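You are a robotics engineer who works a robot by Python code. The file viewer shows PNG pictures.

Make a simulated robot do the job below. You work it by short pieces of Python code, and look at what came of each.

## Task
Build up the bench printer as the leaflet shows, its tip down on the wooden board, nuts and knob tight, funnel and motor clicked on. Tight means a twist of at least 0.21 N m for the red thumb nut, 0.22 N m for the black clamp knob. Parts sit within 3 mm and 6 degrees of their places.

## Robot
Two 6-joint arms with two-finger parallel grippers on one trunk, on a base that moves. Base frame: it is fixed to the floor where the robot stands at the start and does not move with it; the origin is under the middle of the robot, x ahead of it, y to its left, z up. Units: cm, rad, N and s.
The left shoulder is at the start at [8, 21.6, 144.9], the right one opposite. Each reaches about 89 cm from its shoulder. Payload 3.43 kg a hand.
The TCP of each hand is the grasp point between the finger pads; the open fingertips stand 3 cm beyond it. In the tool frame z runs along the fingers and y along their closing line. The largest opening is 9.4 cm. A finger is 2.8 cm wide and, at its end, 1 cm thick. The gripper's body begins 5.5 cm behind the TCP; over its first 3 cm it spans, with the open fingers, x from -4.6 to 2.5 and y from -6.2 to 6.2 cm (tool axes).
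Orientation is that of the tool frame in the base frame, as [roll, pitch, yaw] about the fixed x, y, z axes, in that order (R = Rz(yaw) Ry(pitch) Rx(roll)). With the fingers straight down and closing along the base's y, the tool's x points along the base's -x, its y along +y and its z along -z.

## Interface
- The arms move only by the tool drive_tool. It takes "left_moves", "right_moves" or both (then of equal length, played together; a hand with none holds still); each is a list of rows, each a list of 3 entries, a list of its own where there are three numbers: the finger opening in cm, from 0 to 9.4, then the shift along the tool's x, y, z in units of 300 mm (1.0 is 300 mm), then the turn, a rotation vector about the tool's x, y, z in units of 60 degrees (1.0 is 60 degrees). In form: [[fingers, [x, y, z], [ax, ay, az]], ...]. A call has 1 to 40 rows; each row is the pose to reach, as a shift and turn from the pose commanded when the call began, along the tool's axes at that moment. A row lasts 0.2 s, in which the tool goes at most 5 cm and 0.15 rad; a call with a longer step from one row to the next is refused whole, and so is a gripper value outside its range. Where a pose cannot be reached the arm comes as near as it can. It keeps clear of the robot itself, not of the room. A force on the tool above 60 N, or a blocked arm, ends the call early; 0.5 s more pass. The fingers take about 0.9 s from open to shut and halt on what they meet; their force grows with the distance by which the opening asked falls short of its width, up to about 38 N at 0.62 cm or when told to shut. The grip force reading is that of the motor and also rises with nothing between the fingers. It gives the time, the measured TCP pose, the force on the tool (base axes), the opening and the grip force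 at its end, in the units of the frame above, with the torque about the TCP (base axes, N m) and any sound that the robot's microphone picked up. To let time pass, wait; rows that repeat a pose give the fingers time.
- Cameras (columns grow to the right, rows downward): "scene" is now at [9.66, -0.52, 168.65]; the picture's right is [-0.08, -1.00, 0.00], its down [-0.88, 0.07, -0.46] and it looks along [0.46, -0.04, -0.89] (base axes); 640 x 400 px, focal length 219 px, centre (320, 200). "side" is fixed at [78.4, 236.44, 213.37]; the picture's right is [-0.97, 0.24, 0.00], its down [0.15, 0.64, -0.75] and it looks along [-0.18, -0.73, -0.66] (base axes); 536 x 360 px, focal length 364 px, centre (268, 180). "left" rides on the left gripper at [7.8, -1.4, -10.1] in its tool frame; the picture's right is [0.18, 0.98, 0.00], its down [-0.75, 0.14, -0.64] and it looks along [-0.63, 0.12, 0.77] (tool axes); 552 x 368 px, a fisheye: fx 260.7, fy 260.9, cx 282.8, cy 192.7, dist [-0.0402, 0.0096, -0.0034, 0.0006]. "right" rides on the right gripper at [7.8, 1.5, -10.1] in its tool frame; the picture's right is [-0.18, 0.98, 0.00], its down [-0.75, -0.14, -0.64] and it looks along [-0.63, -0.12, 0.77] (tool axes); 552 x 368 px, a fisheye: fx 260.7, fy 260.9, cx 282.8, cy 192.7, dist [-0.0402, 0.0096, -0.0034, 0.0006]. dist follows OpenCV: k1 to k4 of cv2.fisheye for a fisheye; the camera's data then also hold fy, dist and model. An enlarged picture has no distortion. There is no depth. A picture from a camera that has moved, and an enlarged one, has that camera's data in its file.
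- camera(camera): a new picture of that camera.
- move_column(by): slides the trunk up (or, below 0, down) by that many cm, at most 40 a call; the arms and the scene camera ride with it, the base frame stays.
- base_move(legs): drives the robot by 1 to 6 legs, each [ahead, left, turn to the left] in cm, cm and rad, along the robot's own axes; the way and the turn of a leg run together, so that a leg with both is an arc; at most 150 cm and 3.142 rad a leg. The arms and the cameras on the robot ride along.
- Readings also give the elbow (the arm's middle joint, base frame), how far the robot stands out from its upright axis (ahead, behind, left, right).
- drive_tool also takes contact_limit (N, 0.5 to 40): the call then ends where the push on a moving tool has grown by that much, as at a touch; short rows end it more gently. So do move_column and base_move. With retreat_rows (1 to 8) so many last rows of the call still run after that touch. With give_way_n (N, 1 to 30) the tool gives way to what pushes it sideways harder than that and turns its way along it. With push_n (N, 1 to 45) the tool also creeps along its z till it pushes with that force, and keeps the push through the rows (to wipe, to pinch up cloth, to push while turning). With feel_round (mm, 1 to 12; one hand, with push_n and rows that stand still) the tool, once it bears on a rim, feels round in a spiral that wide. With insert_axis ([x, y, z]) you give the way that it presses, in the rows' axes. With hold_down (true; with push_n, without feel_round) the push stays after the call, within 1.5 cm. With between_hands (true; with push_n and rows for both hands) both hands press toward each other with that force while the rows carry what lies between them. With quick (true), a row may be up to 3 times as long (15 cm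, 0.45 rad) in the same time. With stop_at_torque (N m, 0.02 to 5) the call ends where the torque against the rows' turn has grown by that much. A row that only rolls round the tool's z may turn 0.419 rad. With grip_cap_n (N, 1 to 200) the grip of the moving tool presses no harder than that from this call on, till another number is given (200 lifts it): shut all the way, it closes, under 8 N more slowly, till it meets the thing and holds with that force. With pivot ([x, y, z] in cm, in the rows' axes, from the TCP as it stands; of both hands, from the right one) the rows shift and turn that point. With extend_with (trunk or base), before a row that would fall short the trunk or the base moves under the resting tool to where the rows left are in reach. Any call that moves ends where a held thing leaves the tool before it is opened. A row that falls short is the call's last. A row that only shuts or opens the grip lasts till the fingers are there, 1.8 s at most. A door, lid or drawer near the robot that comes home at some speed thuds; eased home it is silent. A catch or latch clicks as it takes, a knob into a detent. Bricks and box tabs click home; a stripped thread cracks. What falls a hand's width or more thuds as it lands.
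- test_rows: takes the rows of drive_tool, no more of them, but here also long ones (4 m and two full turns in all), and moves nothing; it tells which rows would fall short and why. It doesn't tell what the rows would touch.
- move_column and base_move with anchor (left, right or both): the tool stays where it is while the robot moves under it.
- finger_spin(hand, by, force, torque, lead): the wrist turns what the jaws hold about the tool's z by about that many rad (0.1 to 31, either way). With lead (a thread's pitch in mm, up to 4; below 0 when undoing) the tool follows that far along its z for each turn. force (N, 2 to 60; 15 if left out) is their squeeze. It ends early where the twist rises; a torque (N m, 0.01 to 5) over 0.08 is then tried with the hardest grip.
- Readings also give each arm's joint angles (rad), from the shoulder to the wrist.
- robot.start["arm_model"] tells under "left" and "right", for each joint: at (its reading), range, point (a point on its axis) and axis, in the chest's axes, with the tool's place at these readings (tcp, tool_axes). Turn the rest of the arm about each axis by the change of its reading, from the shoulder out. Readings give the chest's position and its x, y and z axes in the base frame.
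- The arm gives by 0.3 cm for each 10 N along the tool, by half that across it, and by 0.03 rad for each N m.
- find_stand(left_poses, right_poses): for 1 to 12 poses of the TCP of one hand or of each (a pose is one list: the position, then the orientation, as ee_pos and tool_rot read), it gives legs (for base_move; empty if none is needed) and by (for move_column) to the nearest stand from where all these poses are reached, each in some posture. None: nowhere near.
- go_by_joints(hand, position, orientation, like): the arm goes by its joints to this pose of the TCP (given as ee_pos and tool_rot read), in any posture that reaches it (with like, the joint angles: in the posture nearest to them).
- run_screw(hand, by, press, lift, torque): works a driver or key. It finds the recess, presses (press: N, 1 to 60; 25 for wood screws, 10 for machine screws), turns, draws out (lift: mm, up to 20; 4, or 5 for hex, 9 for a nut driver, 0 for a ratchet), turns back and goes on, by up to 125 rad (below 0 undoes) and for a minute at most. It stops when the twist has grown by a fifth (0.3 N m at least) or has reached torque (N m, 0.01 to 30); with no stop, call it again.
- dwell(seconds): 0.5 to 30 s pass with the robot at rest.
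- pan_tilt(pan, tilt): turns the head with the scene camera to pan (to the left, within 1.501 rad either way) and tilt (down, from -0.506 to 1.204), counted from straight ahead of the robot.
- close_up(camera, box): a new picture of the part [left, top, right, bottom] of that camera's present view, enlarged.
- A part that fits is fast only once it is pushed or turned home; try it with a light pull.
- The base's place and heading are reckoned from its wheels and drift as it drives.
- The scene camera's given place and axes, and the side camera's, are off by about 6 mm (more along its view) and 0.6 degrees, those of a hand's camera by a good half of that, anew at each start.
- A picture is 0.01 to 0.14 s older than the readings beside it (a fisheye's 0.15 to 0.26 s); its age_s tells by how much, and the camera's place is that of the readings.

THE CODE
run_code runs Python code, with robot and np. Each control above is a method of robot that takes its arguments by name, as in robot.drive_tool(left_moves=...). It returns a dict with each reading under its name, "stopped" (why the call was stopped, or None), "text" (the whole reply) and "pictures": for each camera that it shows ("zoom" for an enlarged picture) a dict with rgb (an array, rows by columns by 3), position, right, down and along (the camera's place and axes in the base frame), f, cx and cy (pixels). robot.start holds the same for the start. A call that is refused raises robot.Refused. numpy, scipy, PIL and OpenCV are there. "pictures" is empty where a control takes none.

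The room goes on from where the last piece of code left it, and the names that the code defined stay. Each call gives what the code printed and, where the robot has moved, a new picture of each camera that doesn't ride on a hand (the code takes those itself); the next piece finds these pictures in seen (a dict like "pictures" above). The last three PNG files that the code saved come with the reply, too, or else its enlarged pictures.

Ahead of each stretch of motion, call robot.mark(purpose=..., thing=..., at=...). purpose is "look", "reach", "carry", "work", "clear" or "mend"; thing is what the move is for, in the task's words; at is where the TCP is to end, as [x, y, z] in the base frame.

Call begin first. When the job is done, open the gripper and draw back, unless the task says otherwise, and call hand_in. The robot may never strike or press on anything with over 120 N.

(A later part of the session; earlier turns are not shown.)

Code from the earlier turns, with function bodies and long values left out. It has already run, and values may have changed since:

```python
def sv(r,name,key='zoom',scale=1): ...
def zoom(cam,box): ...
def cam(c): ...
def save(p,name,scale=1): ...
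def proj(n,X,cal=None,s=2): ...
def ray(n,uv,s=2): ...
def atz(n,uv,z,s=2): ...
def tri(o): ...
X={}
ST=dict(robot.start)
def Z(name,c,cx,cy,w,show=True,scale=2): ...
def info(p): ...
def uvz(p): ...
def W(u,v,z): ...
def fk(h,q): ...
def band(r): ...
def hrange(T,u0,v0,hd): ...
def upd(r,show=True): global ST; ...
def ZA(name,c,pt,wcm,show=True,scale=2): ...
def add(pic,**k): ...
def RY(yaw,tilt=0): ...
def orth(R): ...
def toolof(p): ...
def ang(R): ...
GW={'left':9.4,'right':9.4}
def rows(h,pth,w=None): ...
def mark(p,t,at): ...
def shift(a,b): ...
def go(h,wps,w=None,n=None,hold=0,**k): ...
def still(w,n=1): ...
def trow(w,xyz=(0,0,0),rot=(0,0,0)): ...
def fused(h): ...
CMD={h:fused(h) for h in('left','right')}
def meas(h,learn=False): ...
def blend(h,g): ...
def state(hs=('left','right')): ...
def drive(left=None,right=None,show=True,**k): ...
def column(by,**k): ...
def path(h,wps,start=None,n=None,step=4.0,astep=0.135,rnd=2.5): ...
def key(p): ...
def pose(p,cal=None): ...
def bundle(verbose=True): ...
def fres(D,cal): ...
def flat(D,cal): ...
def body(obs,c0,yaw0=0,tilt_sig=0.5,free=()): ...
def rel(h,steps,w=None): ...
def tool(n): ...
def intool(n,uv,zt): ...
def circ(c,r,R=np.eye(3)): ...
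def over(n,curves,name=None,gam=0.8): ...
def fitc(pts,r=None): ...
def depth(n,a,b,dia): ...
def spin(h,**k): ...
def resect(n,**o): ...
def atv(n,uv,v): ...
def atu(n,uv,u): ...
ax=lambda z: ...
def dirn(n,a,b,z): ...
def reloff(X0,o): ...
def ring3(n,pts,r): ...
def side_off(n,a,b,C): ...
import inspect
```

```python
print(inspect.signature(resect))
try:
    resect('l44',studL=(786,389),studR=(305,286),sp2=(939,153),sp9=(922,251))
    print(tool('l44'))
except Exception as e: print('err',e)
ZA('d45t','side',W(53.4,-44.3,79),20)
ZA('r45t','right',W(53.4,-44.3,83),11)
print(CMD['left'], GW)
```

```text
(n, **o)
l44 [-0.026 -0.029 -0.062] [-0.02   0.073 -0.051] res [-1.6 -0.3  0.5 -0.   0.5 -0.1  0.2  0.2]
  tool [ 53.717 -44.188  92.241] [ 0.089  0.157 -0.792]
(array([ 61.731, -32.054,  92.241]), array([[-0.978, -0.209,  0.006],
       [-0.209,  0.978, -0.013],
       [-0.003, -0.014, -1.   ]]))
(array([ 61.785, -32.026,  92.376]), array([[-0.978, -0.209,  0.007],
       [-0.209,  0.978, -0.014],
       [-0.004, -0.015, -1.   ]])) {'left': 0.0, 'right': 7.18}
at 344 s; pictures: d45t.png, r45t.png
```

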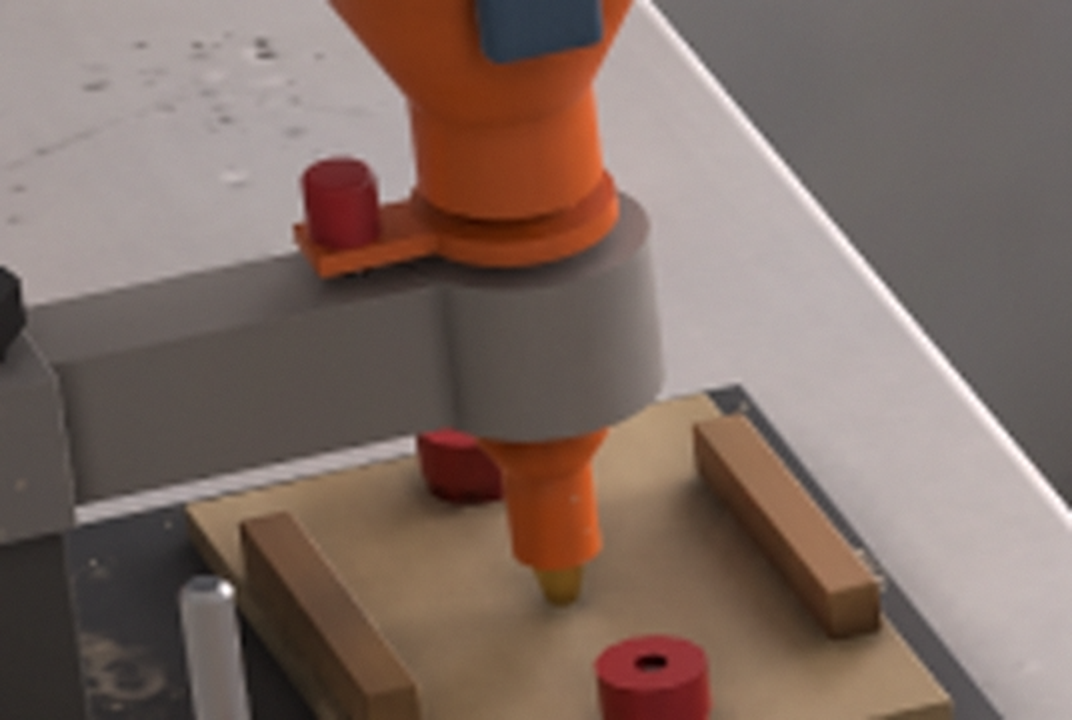

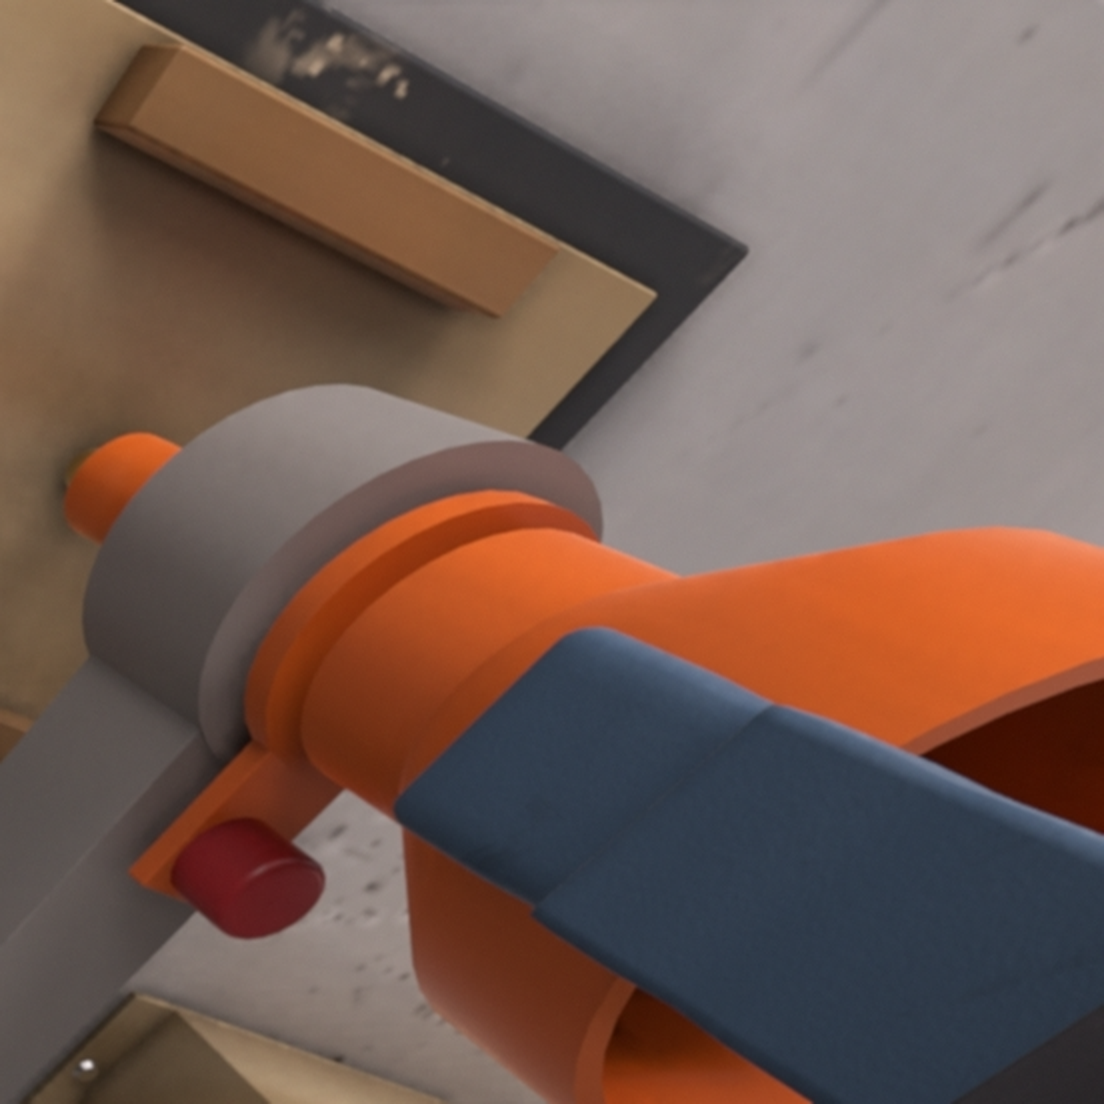

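```python
print('tip',atz('d45t',(562,598),72.3), atv('d45t',(562,598),-44.35))
print('low cyl',atv('d45t',((513+601)/2,548),-44.35))
print('ring top',atv('d45t',((650),228),-44.35))
print('sleeve', atv('d45t',((414+606)/2,178),-44.3))
print('rim', atv('d45',((378+624)/2,98),-44.2))
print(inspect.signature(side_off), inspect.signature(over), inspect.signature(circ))
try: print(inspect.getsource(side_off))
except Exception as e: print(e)
```

```text
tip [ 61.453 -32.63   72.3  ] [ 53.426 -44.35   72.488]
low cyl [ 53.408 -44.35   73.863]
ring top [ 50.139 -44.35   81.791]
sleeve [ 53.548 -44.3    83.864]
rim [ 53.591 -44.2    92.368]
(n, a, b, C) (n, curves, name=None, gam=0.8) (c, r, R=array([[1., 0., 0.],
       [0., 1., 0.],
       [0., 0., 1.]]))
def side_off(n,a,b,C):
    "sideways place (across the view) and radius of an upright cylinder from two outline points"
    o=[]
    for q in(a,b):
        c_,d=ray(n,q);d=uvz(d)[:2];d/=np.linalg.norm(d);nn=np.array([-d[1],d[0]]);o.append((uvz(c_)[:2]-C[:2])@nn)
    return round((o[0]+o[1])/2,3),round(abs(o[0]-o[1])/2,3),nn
at 344 s; pictures: none, as the robot has not moved
```

```python
mark('work','funnel (light pull to check the click)',(53.6,-44.27,92.85))
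drive(left=rel('left',[(-0.06,-0.03,0.17),(-0.12,-0.07,0.34),(-0.18,-0.10,0.5)],0),contact_limit=6)
ZA('d46t','side',W(53.4,-44.3,79),20)
ZA('r46t','right',W(53.4,-44.3,83),11)
```

```text
left est [ 53.605 -44.249  92.825] [ 0.105  0.25  -0.8  ] | read [ 53.631 -44.181  92.671] [ 0.197  0.306 -0.676] 
   w 8.06 grip 37.6 F [ 0.537  0.602 -1.7  ] T [ 0.108 -0.023  0.03 ] q [-0.7, 0.412, 0.0, 1.393, 0.005, -1.792, 0.731]
chest [14.35, -29.96, 141.07] t 345.3 stopped None
['stops so far: 1'] []
at 345 s; pictures: scene, side, d46t.png, r46t.png
```

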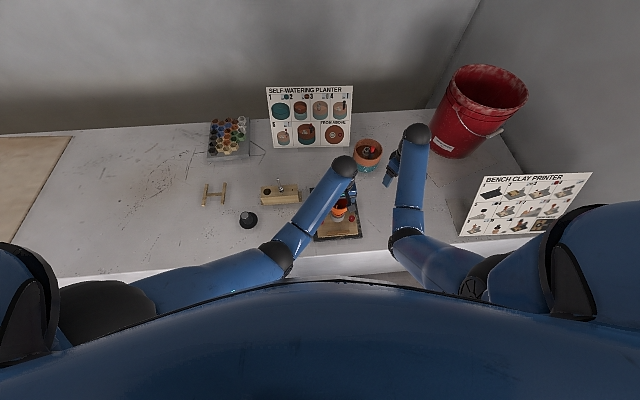

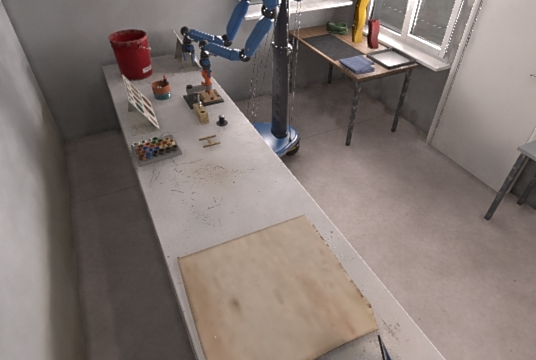

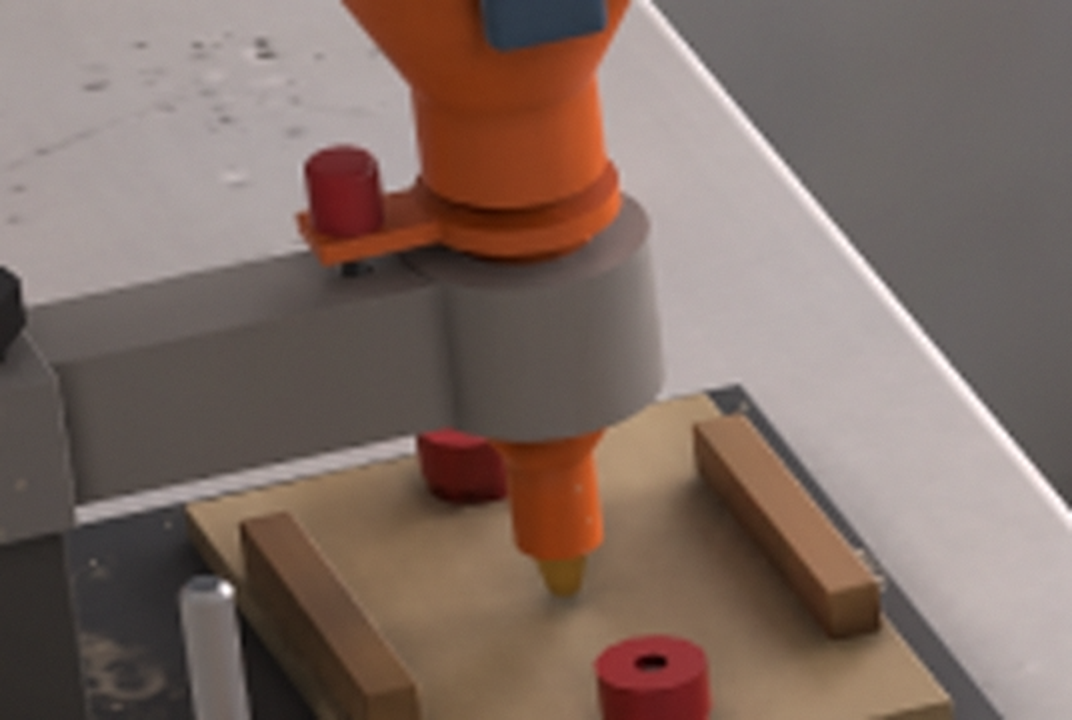

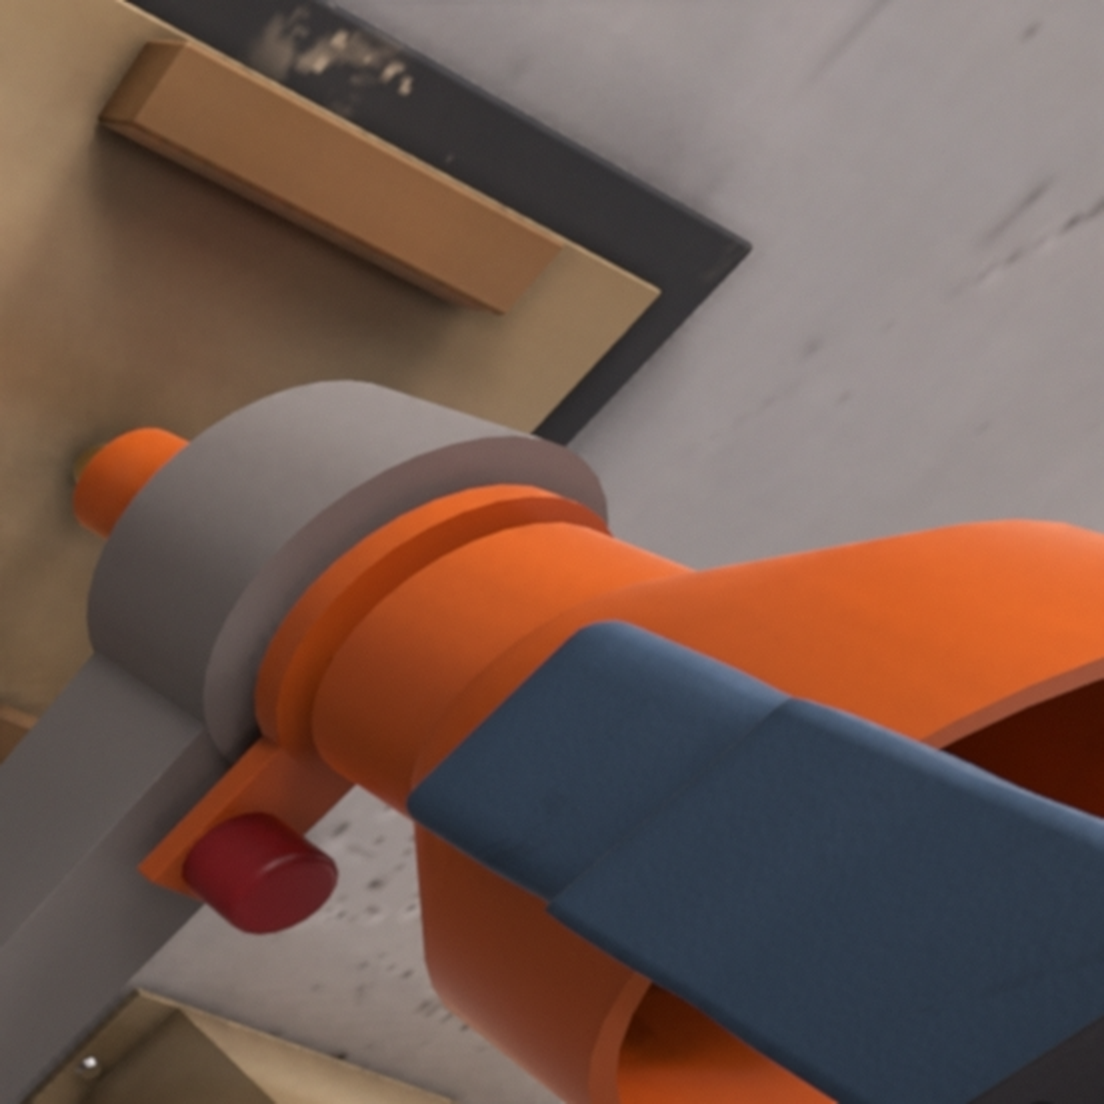

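```python
mark('work','funnel (set back, tip on the board)',(53.55,-44.27,92.3))
drive(left=rel('left',[(-0.02,0,-0.2),(-0.04,0,-0.38),(-0.05,0,-0.52),(-0.05,0,-0.6)],0),contact_limit=5)
ZA('d47t','side',W(53.4,-44.3,79),20)
ZA('d47a','side',W(68.46,-20.4,80),36)
ZA('s47a','scene',W(68.46,-20.4,82),30)
```

```text
left est [ 53.431 -44.279  92.402] [ 0.225  0.625 -0.43 ] | read [ 53.431 -44.279  92.402] [ 0.225  0.625 -0.43 ] 
   w 8.06 grip 37.6 F [ 1.471  1.63  -0.2  ] T [ 0.181 -0.11   0.   ] q [-0.705, 0.408, 0.0, 1.389, -0.002, -1.785, 0.735]
chest [14.36, -29.96, 141.07] t 346.8 stopped stopped in row 4 (left hand): the force on the tool changed by as much as was asked; the commanded pose now lies on the row's line, as far along as the tool got
['stops so far: 1', "stopped in row 4 (left hand): the force on the tool changed by as much as was asked; the commanded pose now lies on the row's line, as far along as the tool got"] []
at 347 s; pictures: scene, side, d47t.png, d47a.png, s47a.png
```

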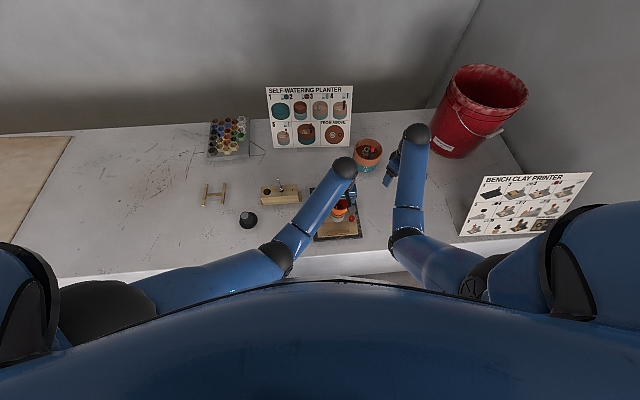

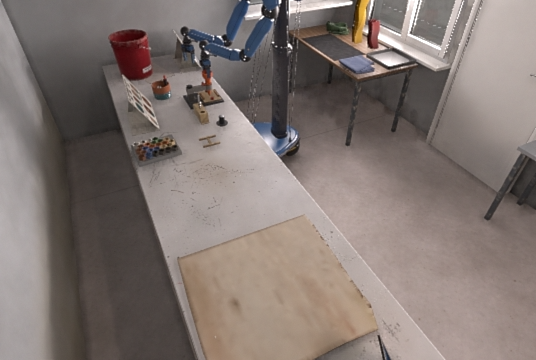

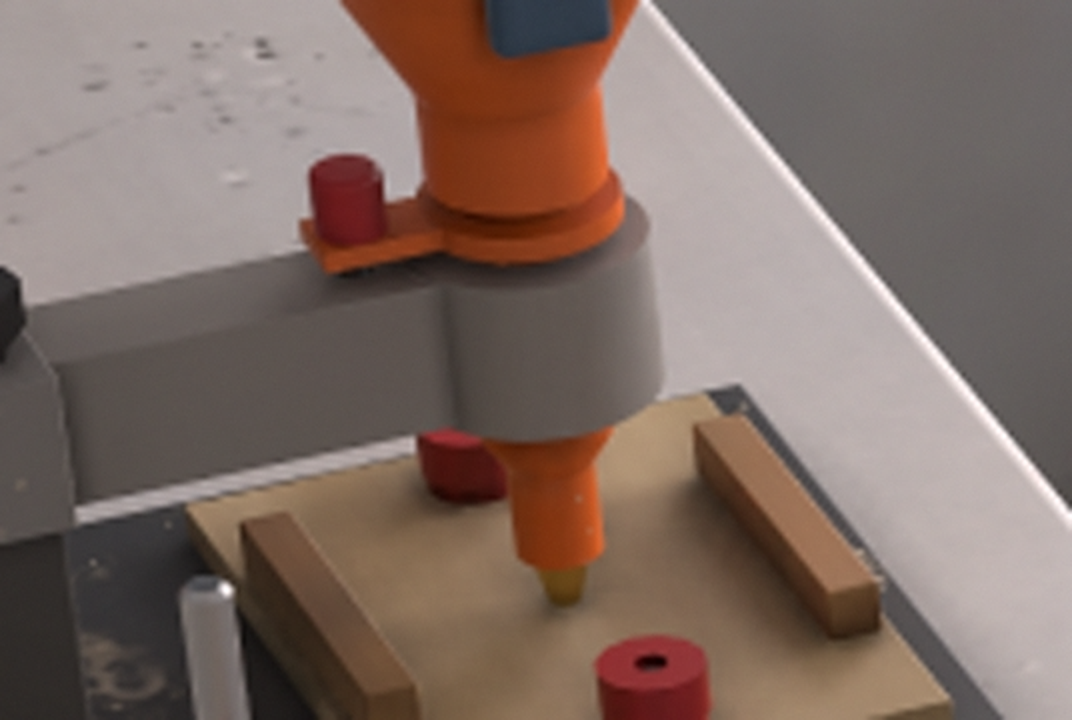

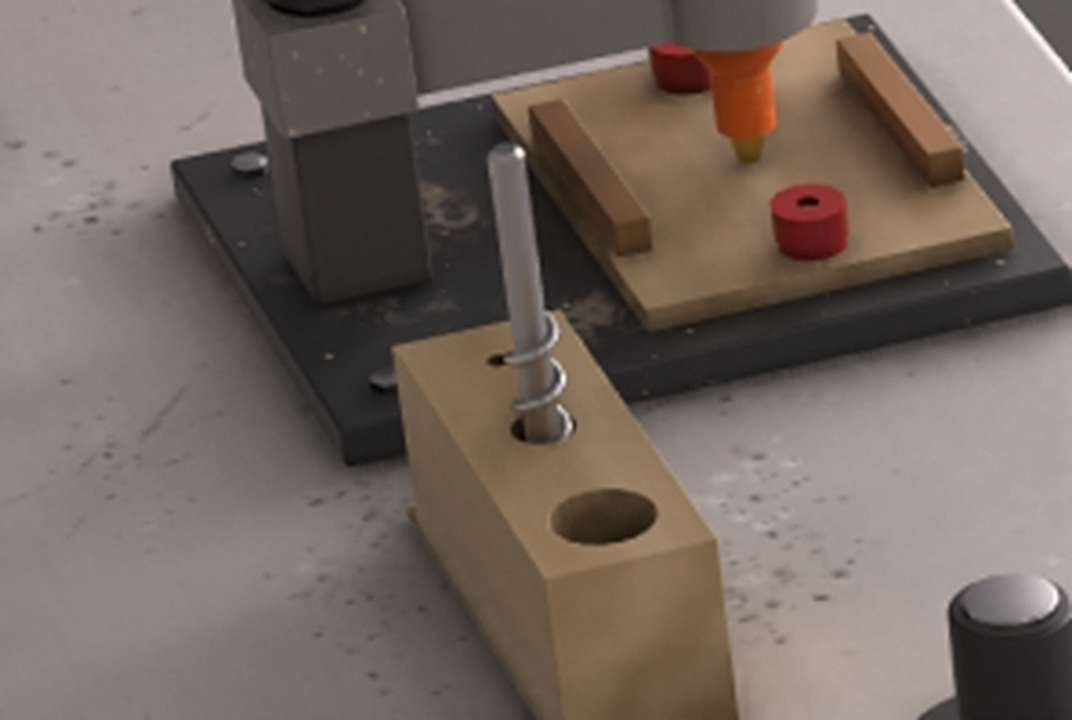

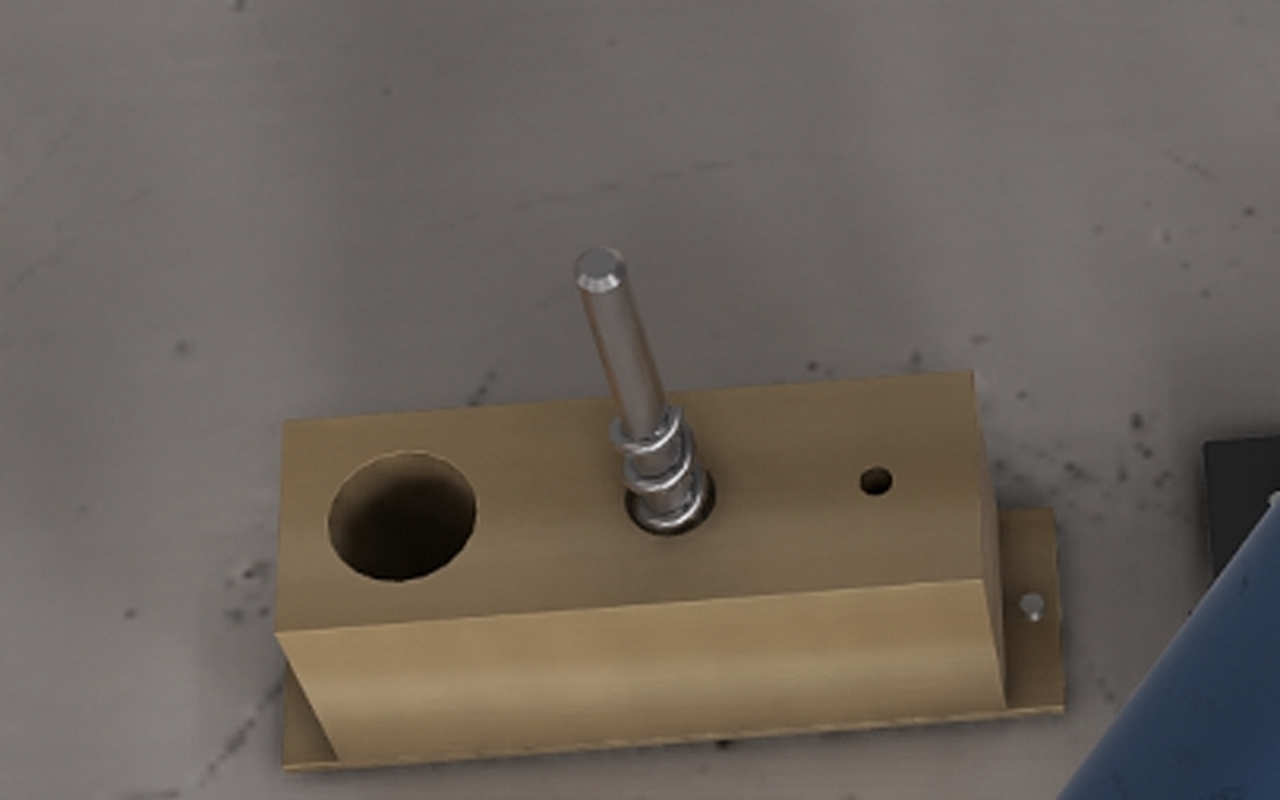

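```python
print(tri({'d47a':(506,151),'s47a':(599,264)}))
print('hole',tri({'d47a':(543,428),'s47a':(670,499)}))
print(X['auger'])
```

```text
[71.271 -5.718 87.731]
hole [71.231 -5.731 77.361]
[71.209 -5.707 87.813]
at 347 s; pictures: none, as the robot has not moved
```

```python
print(uvz(np.array([71.271,-5.718,87.731])))
mark('clear','funnel',(53.5,-44.25,98))
drive(left=still(9.4,1),show=False)
print(ST['left_opening'] if 'left_opening' in ST else [k for k in ST.keys()])
mark('reach','auger',(68.49,-20.40,86.5))
p=path('left',[((53.5,-44.25,98.6),RY(0)),((68.49,-20.40,98.6),RY(0)),((68.49,-20.40,92.0),RY(0))],rnd=2.0)
n=len(p[1]);ws=[9.4 if i<5 else 4.0 for i in range(n)]
for q,_ in p[1]: print(np.round(uvz(q),2))
drive(left=rows('left',p,ws))
Z('l48','left',283,150,200)
ZA('d48t','side',W(53.4,-44.3,83),36)
```

```text
[ 68.525 -20.411  87.731]
['stopped', 'text', 'clock', 'left_ee_pos', 'left_tool_rot', 'left_contact_force', 'left_mean force', 'left_ft_torque', 'left_gripper_width', 'left_finger_force', 'left_joint angles', 'left_elbow', 'right_ee_pos', 'right_tool_rot', 'right_contact_force', 'right_mean force', 'right_ft_torque', 'right_gripper_width', 'right_finger_force', 'right_joint angles', 'right_elbow', "left joints allow a turn about the tool's z of", 'trunk travel left (down, up)', 'robot x, y, heading', 'stands out', 'chest position', 'chest axes', 'head pan, tilt', 'stops so far', 'pictures']
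[ 53.46 -44.28  93.58]
[ 53.48 -44.26  96.17]
[ 54.35 -42.9   98.56]
[ 56.44 -39.57  98.6 ]
[ 58.56 -36.19  98.6 ]
[ 60.68 -32.82  98.6 ]
[ 62.8  -29.45  98.6 ]
[ 64.92 -26.08  98.6 ]
[ 67.04 -22.7   98.6 ]
[ 68.44 -20.48  97.25]
[ 68.49 -20.4   94.47]
[ 68.49 -20.4   92.8 ]
[ 68.49 -20.4   92.12]
[ 68.49 -20.4   92.  ]
left est [ 68.566 -20.351  91.853] [-0.009 -0.071 -0.252] | read [ 68.643 -20.302  91.706] [-0.018 -0.141 -0.503] 
   w 3.97 grip 0.0 F [-0.379  1.103 -0.8  ] T [ 0.038  0.033 -0.03 ] q [-0.148, 0.517, 0.0, 1.196, 0.009, -1.712, 0.178]
chest [14.35, -29.95, 141.07] t 350.8 stopped None
['stops so far: 1'] []
at 351 s; pictures: scene, side, l48.png, d48t.png
```

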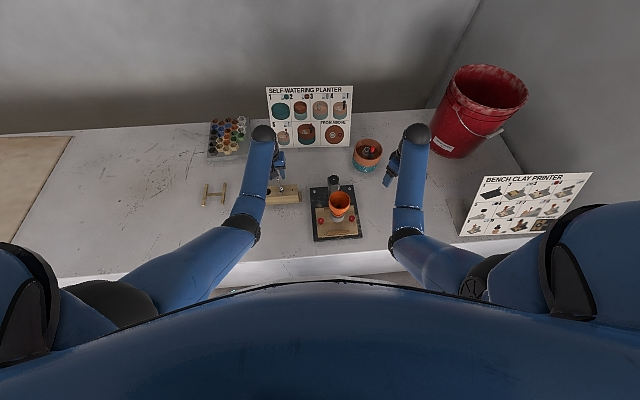

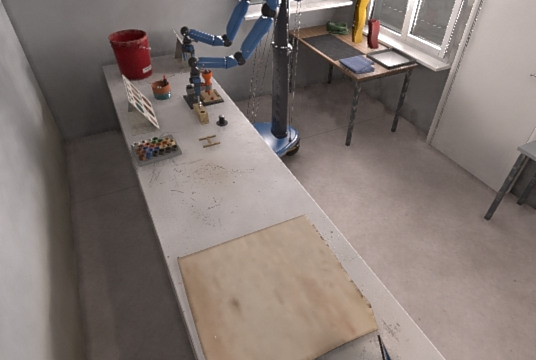

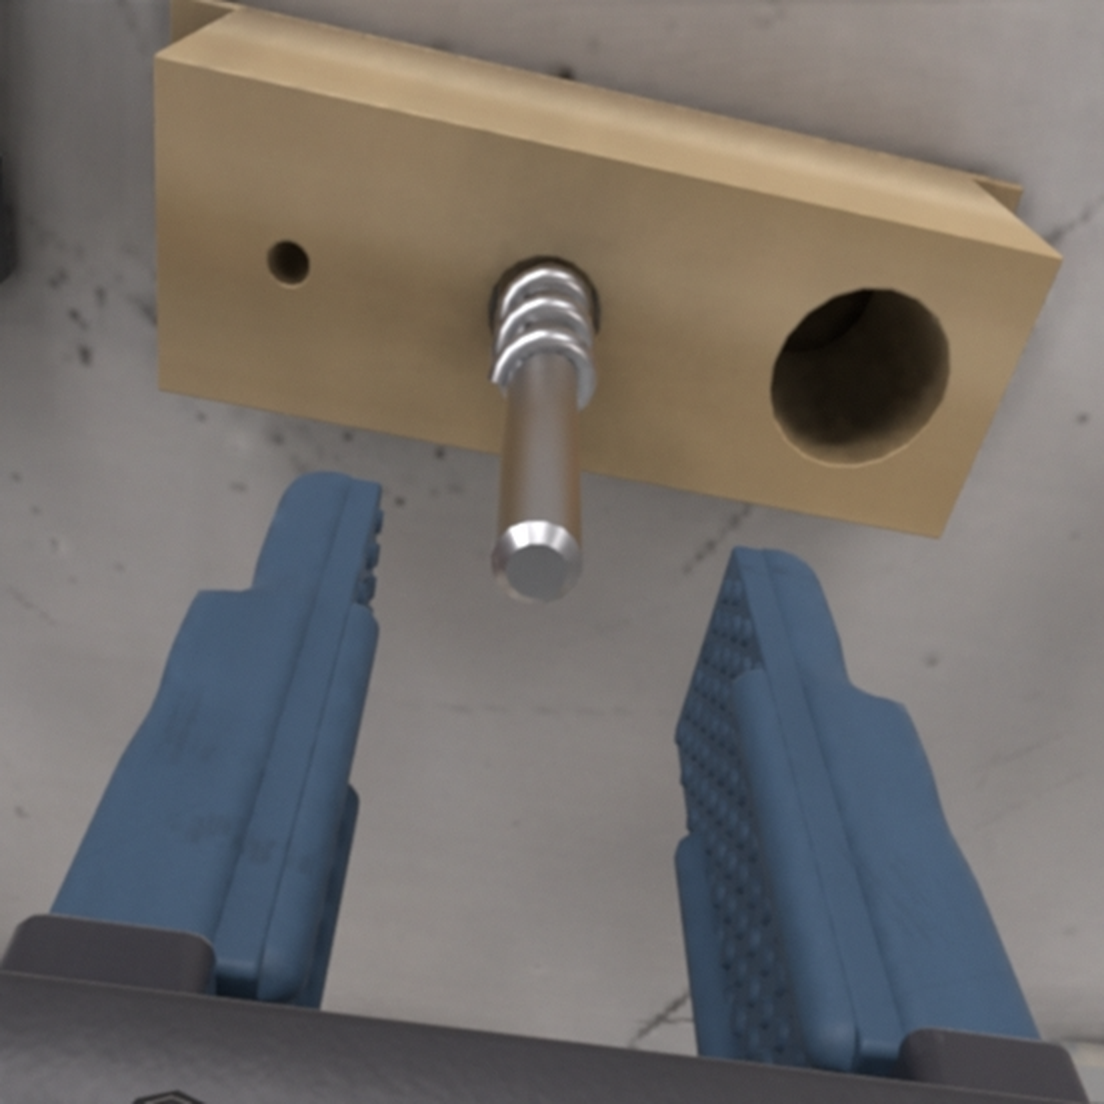

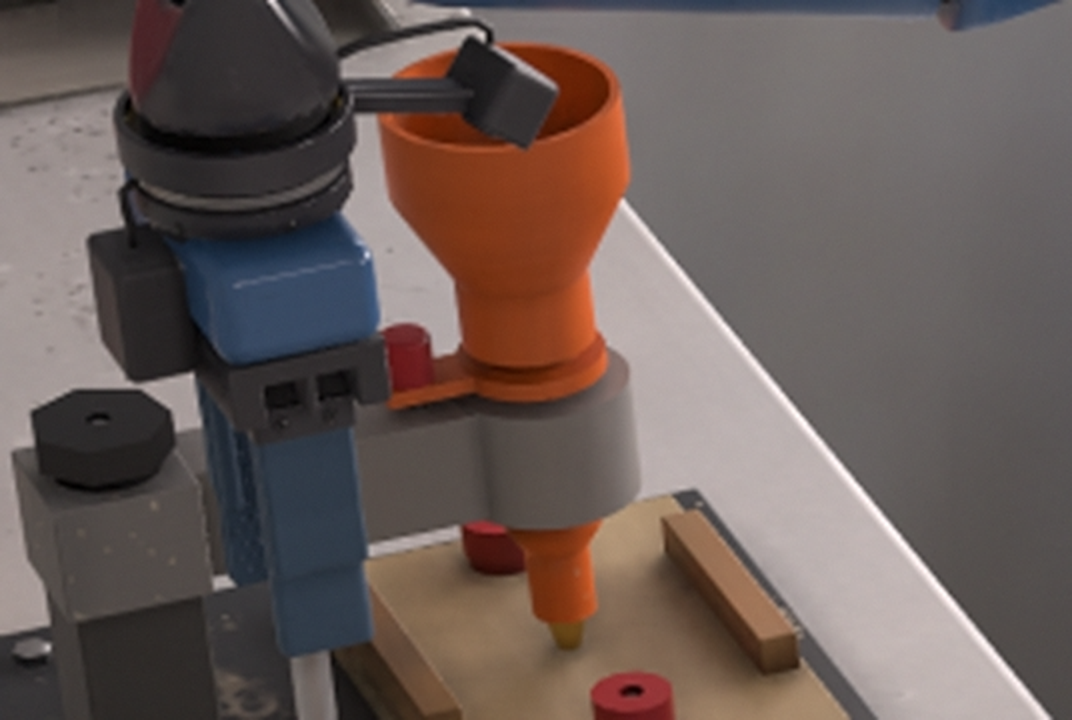

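```python
print('top',uvz(atz('l48',(537,571),87.78)), intool('l48',(537,571),91.85-87.78))
print('hole',uvz(atz('l48',(544,312),77.35)))
print(uvz(tri({'l48':(537,571),'d47a':(506,151),'s47a':(599,264)})))
def intoolx(n,uv,x):
    c,d=ray(n,uv);p,R=tool(n) if False else (None,None)
    a=intool(n,uv,0);b=intool(n,uv,3);t=(x-a[0])/(b[0]-a[0]);return np.round(a+t*(b-a),2)
for q in [(283,495),(252,588),(198,594),(155,700),(125,755),(52,912),(812,572),(848,680),(905,706),(950,835),(1038,1035),(738,549),(380,484)]:
    print(q,intoolx('l48',q,1.4))
ZA('s48','scene',W(53.4,-44.3,86),24)
ZA('s48m','scene',W(57.8,-4.16,73),20)
ZA('d48m','side',W(57.8,-4.16,73),20)
```

```text
top [ 68.592 -20.449  87.78 ] [ 0.032 -0.062  4.07 ]
hole [ 68.547 -20.495  77.35 ]
[ 68.55  -20.423  87.742]
(283, 495) [ 1.4  -3.07  2.23]
(252, 588) [ 1.4  -3.02  0.23]
(198, 594) [ 1.4  -3.46 -0.03]
(155, 700) [ 1.4  -3.42 -1.74]
(125, 755) [ 1.4  -3.46 -2.49]
(52, 912) [ 1.4  -3.47 -4.19]
(812, 572) [1.4  2.94 2.6 ]
(848, 680) [1.4  2.92 0.34]
(905, 706) [1.4  3.45 0.03]
(950, 835) [ 1.4   3.38 -1.95]
(1038, 1035) [ 1.4   3.46 -4.15]
(738, 549) [1.4  2.08 2.86]
(380, 484) [ 1.4  -2.1   2.91]
at 351 s; pictures: s48.png, s48m.png, d48m.png
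```

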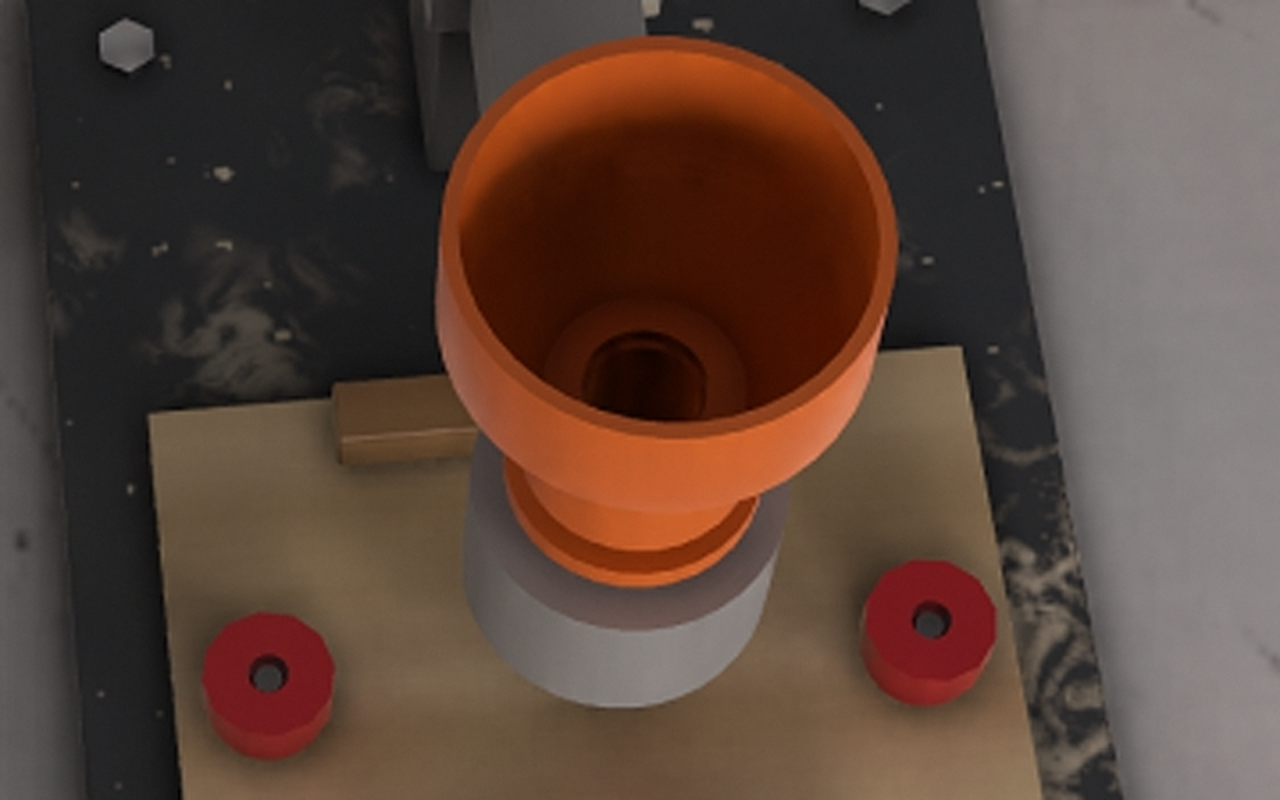

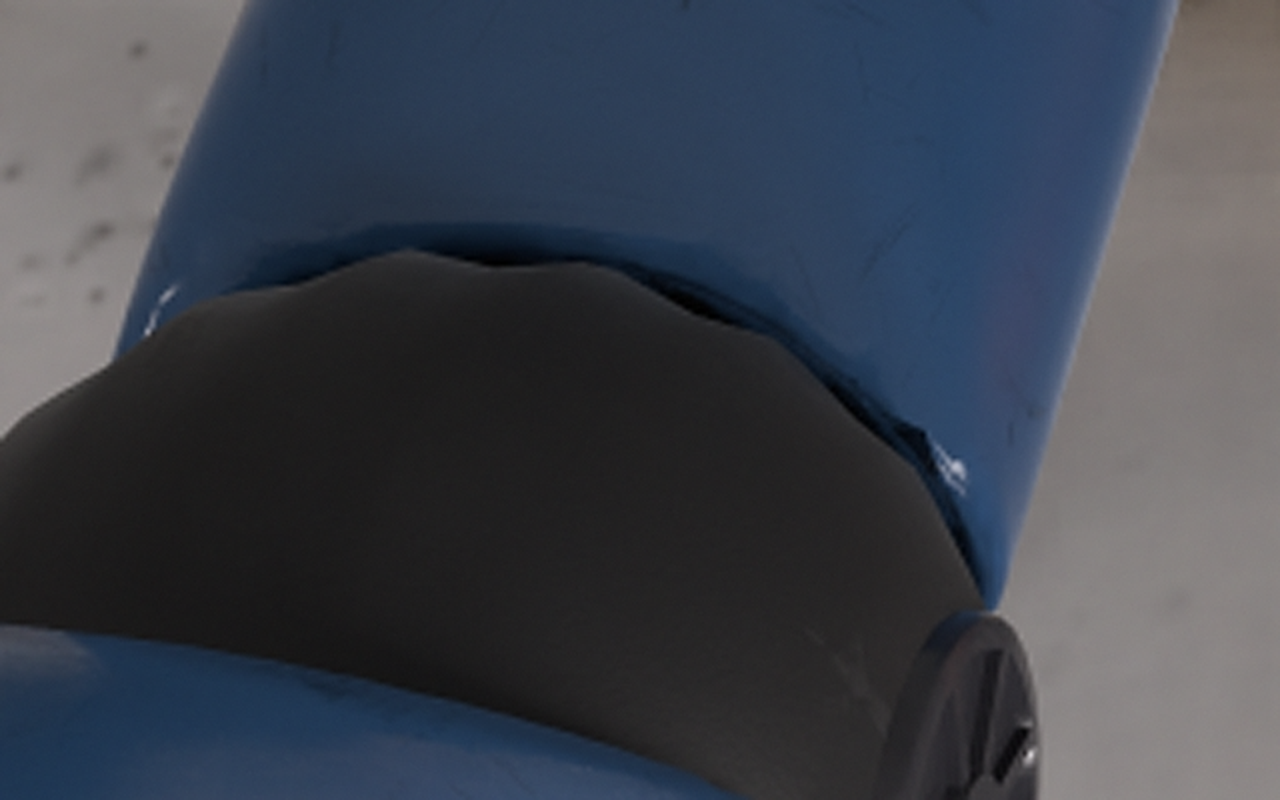

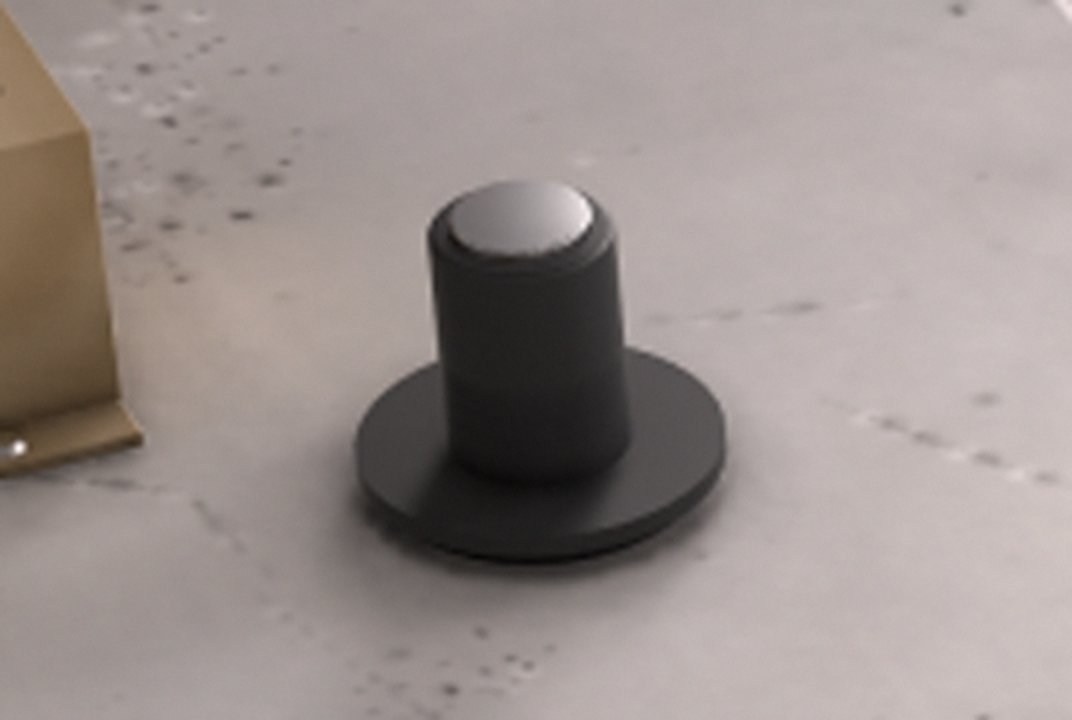

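```python
go('left',[((68.53,-20.43,86.4),RY(0))],w=3.0)
Z('l49','left',283,170,220)
ZA('d49','side',W(68.46,-20.4,83),24)
```

```text
left est [ 68.518 -20.446  86.368] [ 0.009 -0.034 -0.118] | read [ 68.481 -20.495  86.273] [ 0.037 -0.137 -0.472] 
   w 2.96 grip 0.1 F [-0.042 -0.196  0.2  ] T [-0.006  0.022  0.05 ] q [-0.15, 0.529, 0.0, 1.005, 0.009, -1.536, 0.178]
chest [14.34, -29.95, 141.07] t 352.0 stopped None
['stops so far: 1'] []
at 352 s; pictures: scene, side, l49.png, d49.png
```

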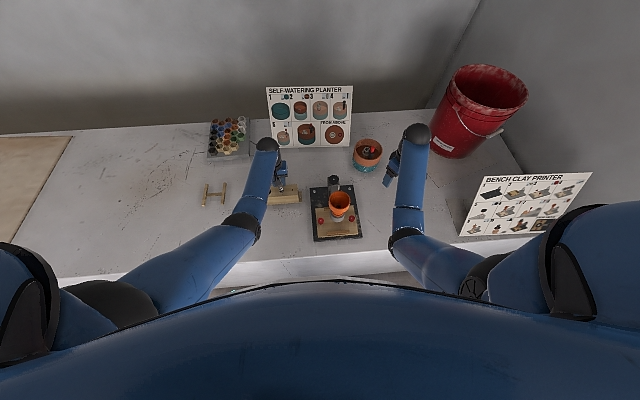

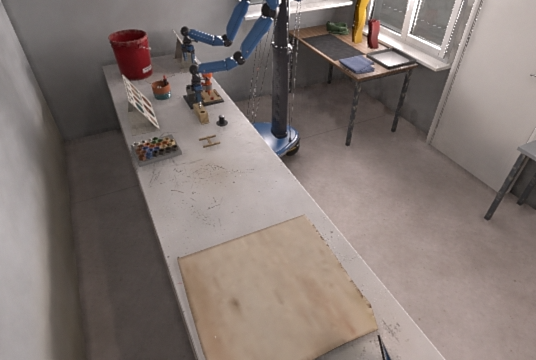

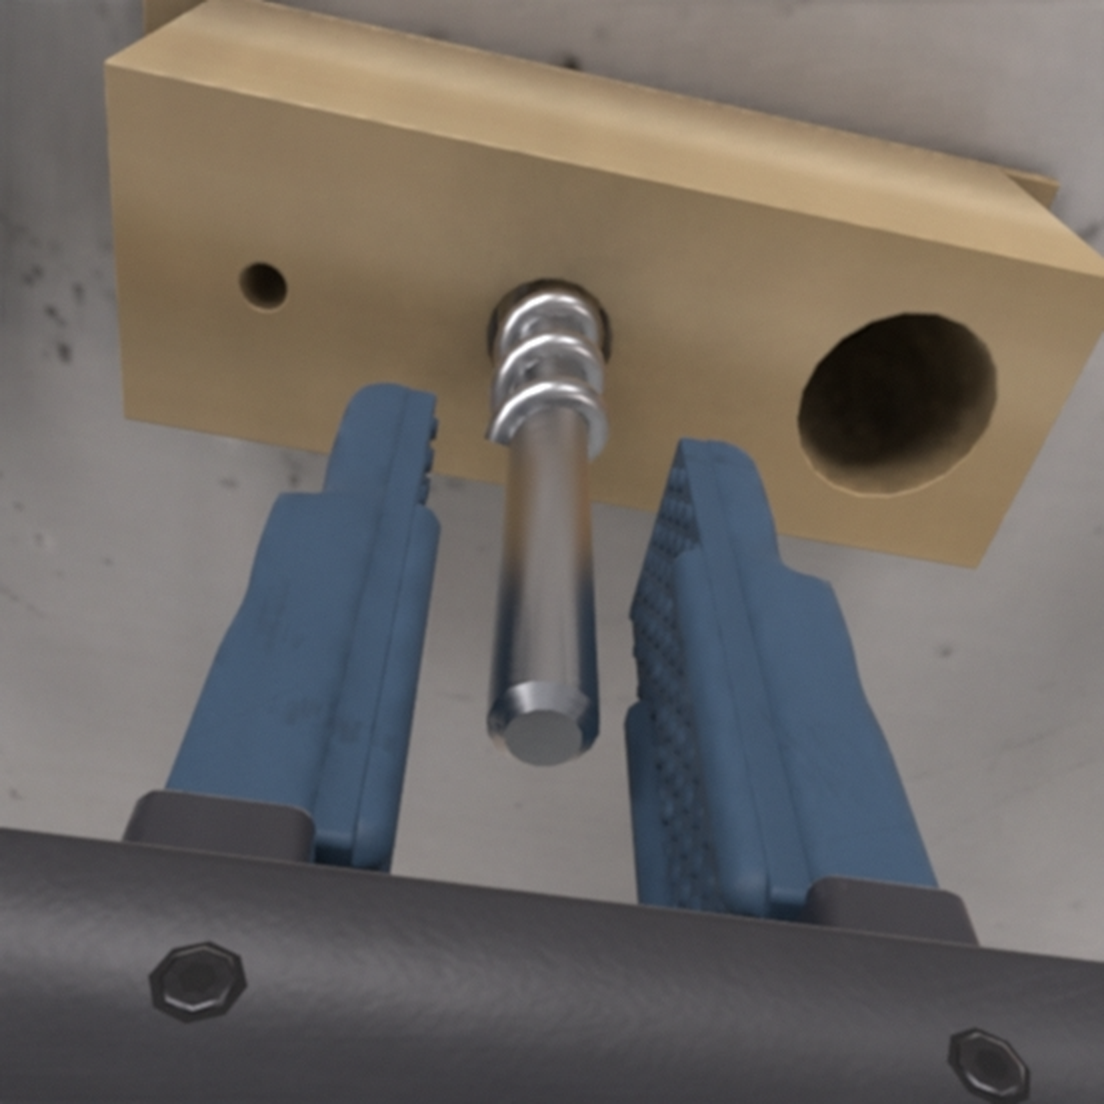

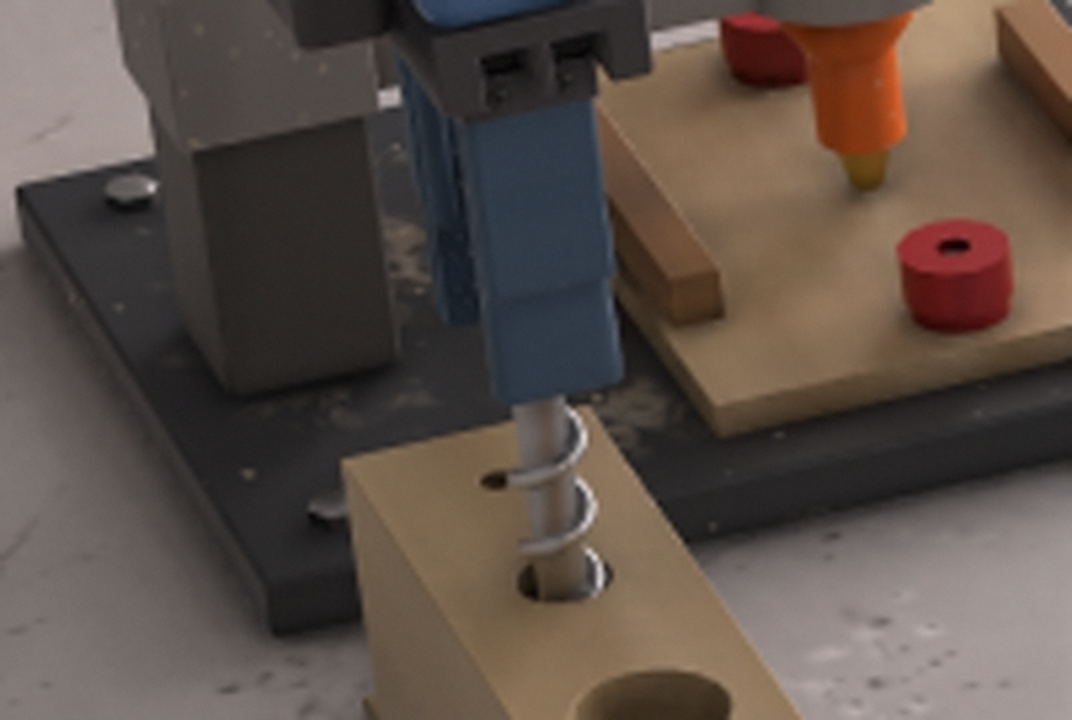

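```python
print(intool('l49',(542,737),86.37-87.78), intool('l49',(549,340),86.37-87.78+10.43))
drive(left=still(0,1))
Z('l50','left',283,170,220)
print(ST['trunk travel left (down, up)'])
```

```text
[-0.114  0.053 -1.41 ] [-0.096  0.12   9.02 ]
left est [ 68.503 -20.453  86.347] [ 0.027 -0.034 -0.075] | read [ 68.458 -20.473  86.285] [ 0.08  -0.033  0.054] 
   w 1.12 grip 38.3 F [-0.525  0.418 -0.1  ] T [0.092 0.001 0.02 ] q [-0.155, 0.527, 0.0, 1.009, -0.002, -1.538, 0.183]
chest [14.34, -29.95, 141.07] t 353.0 stopped None
['stops so far: 1'] ['left_mean force: [-0.12, 0.31, 0.23]', 'right_mean force: [0.03, 0.23, 0.21]']
[-74.3, 9.7]
at 353 s; pictures: scene, side, l50.png
```

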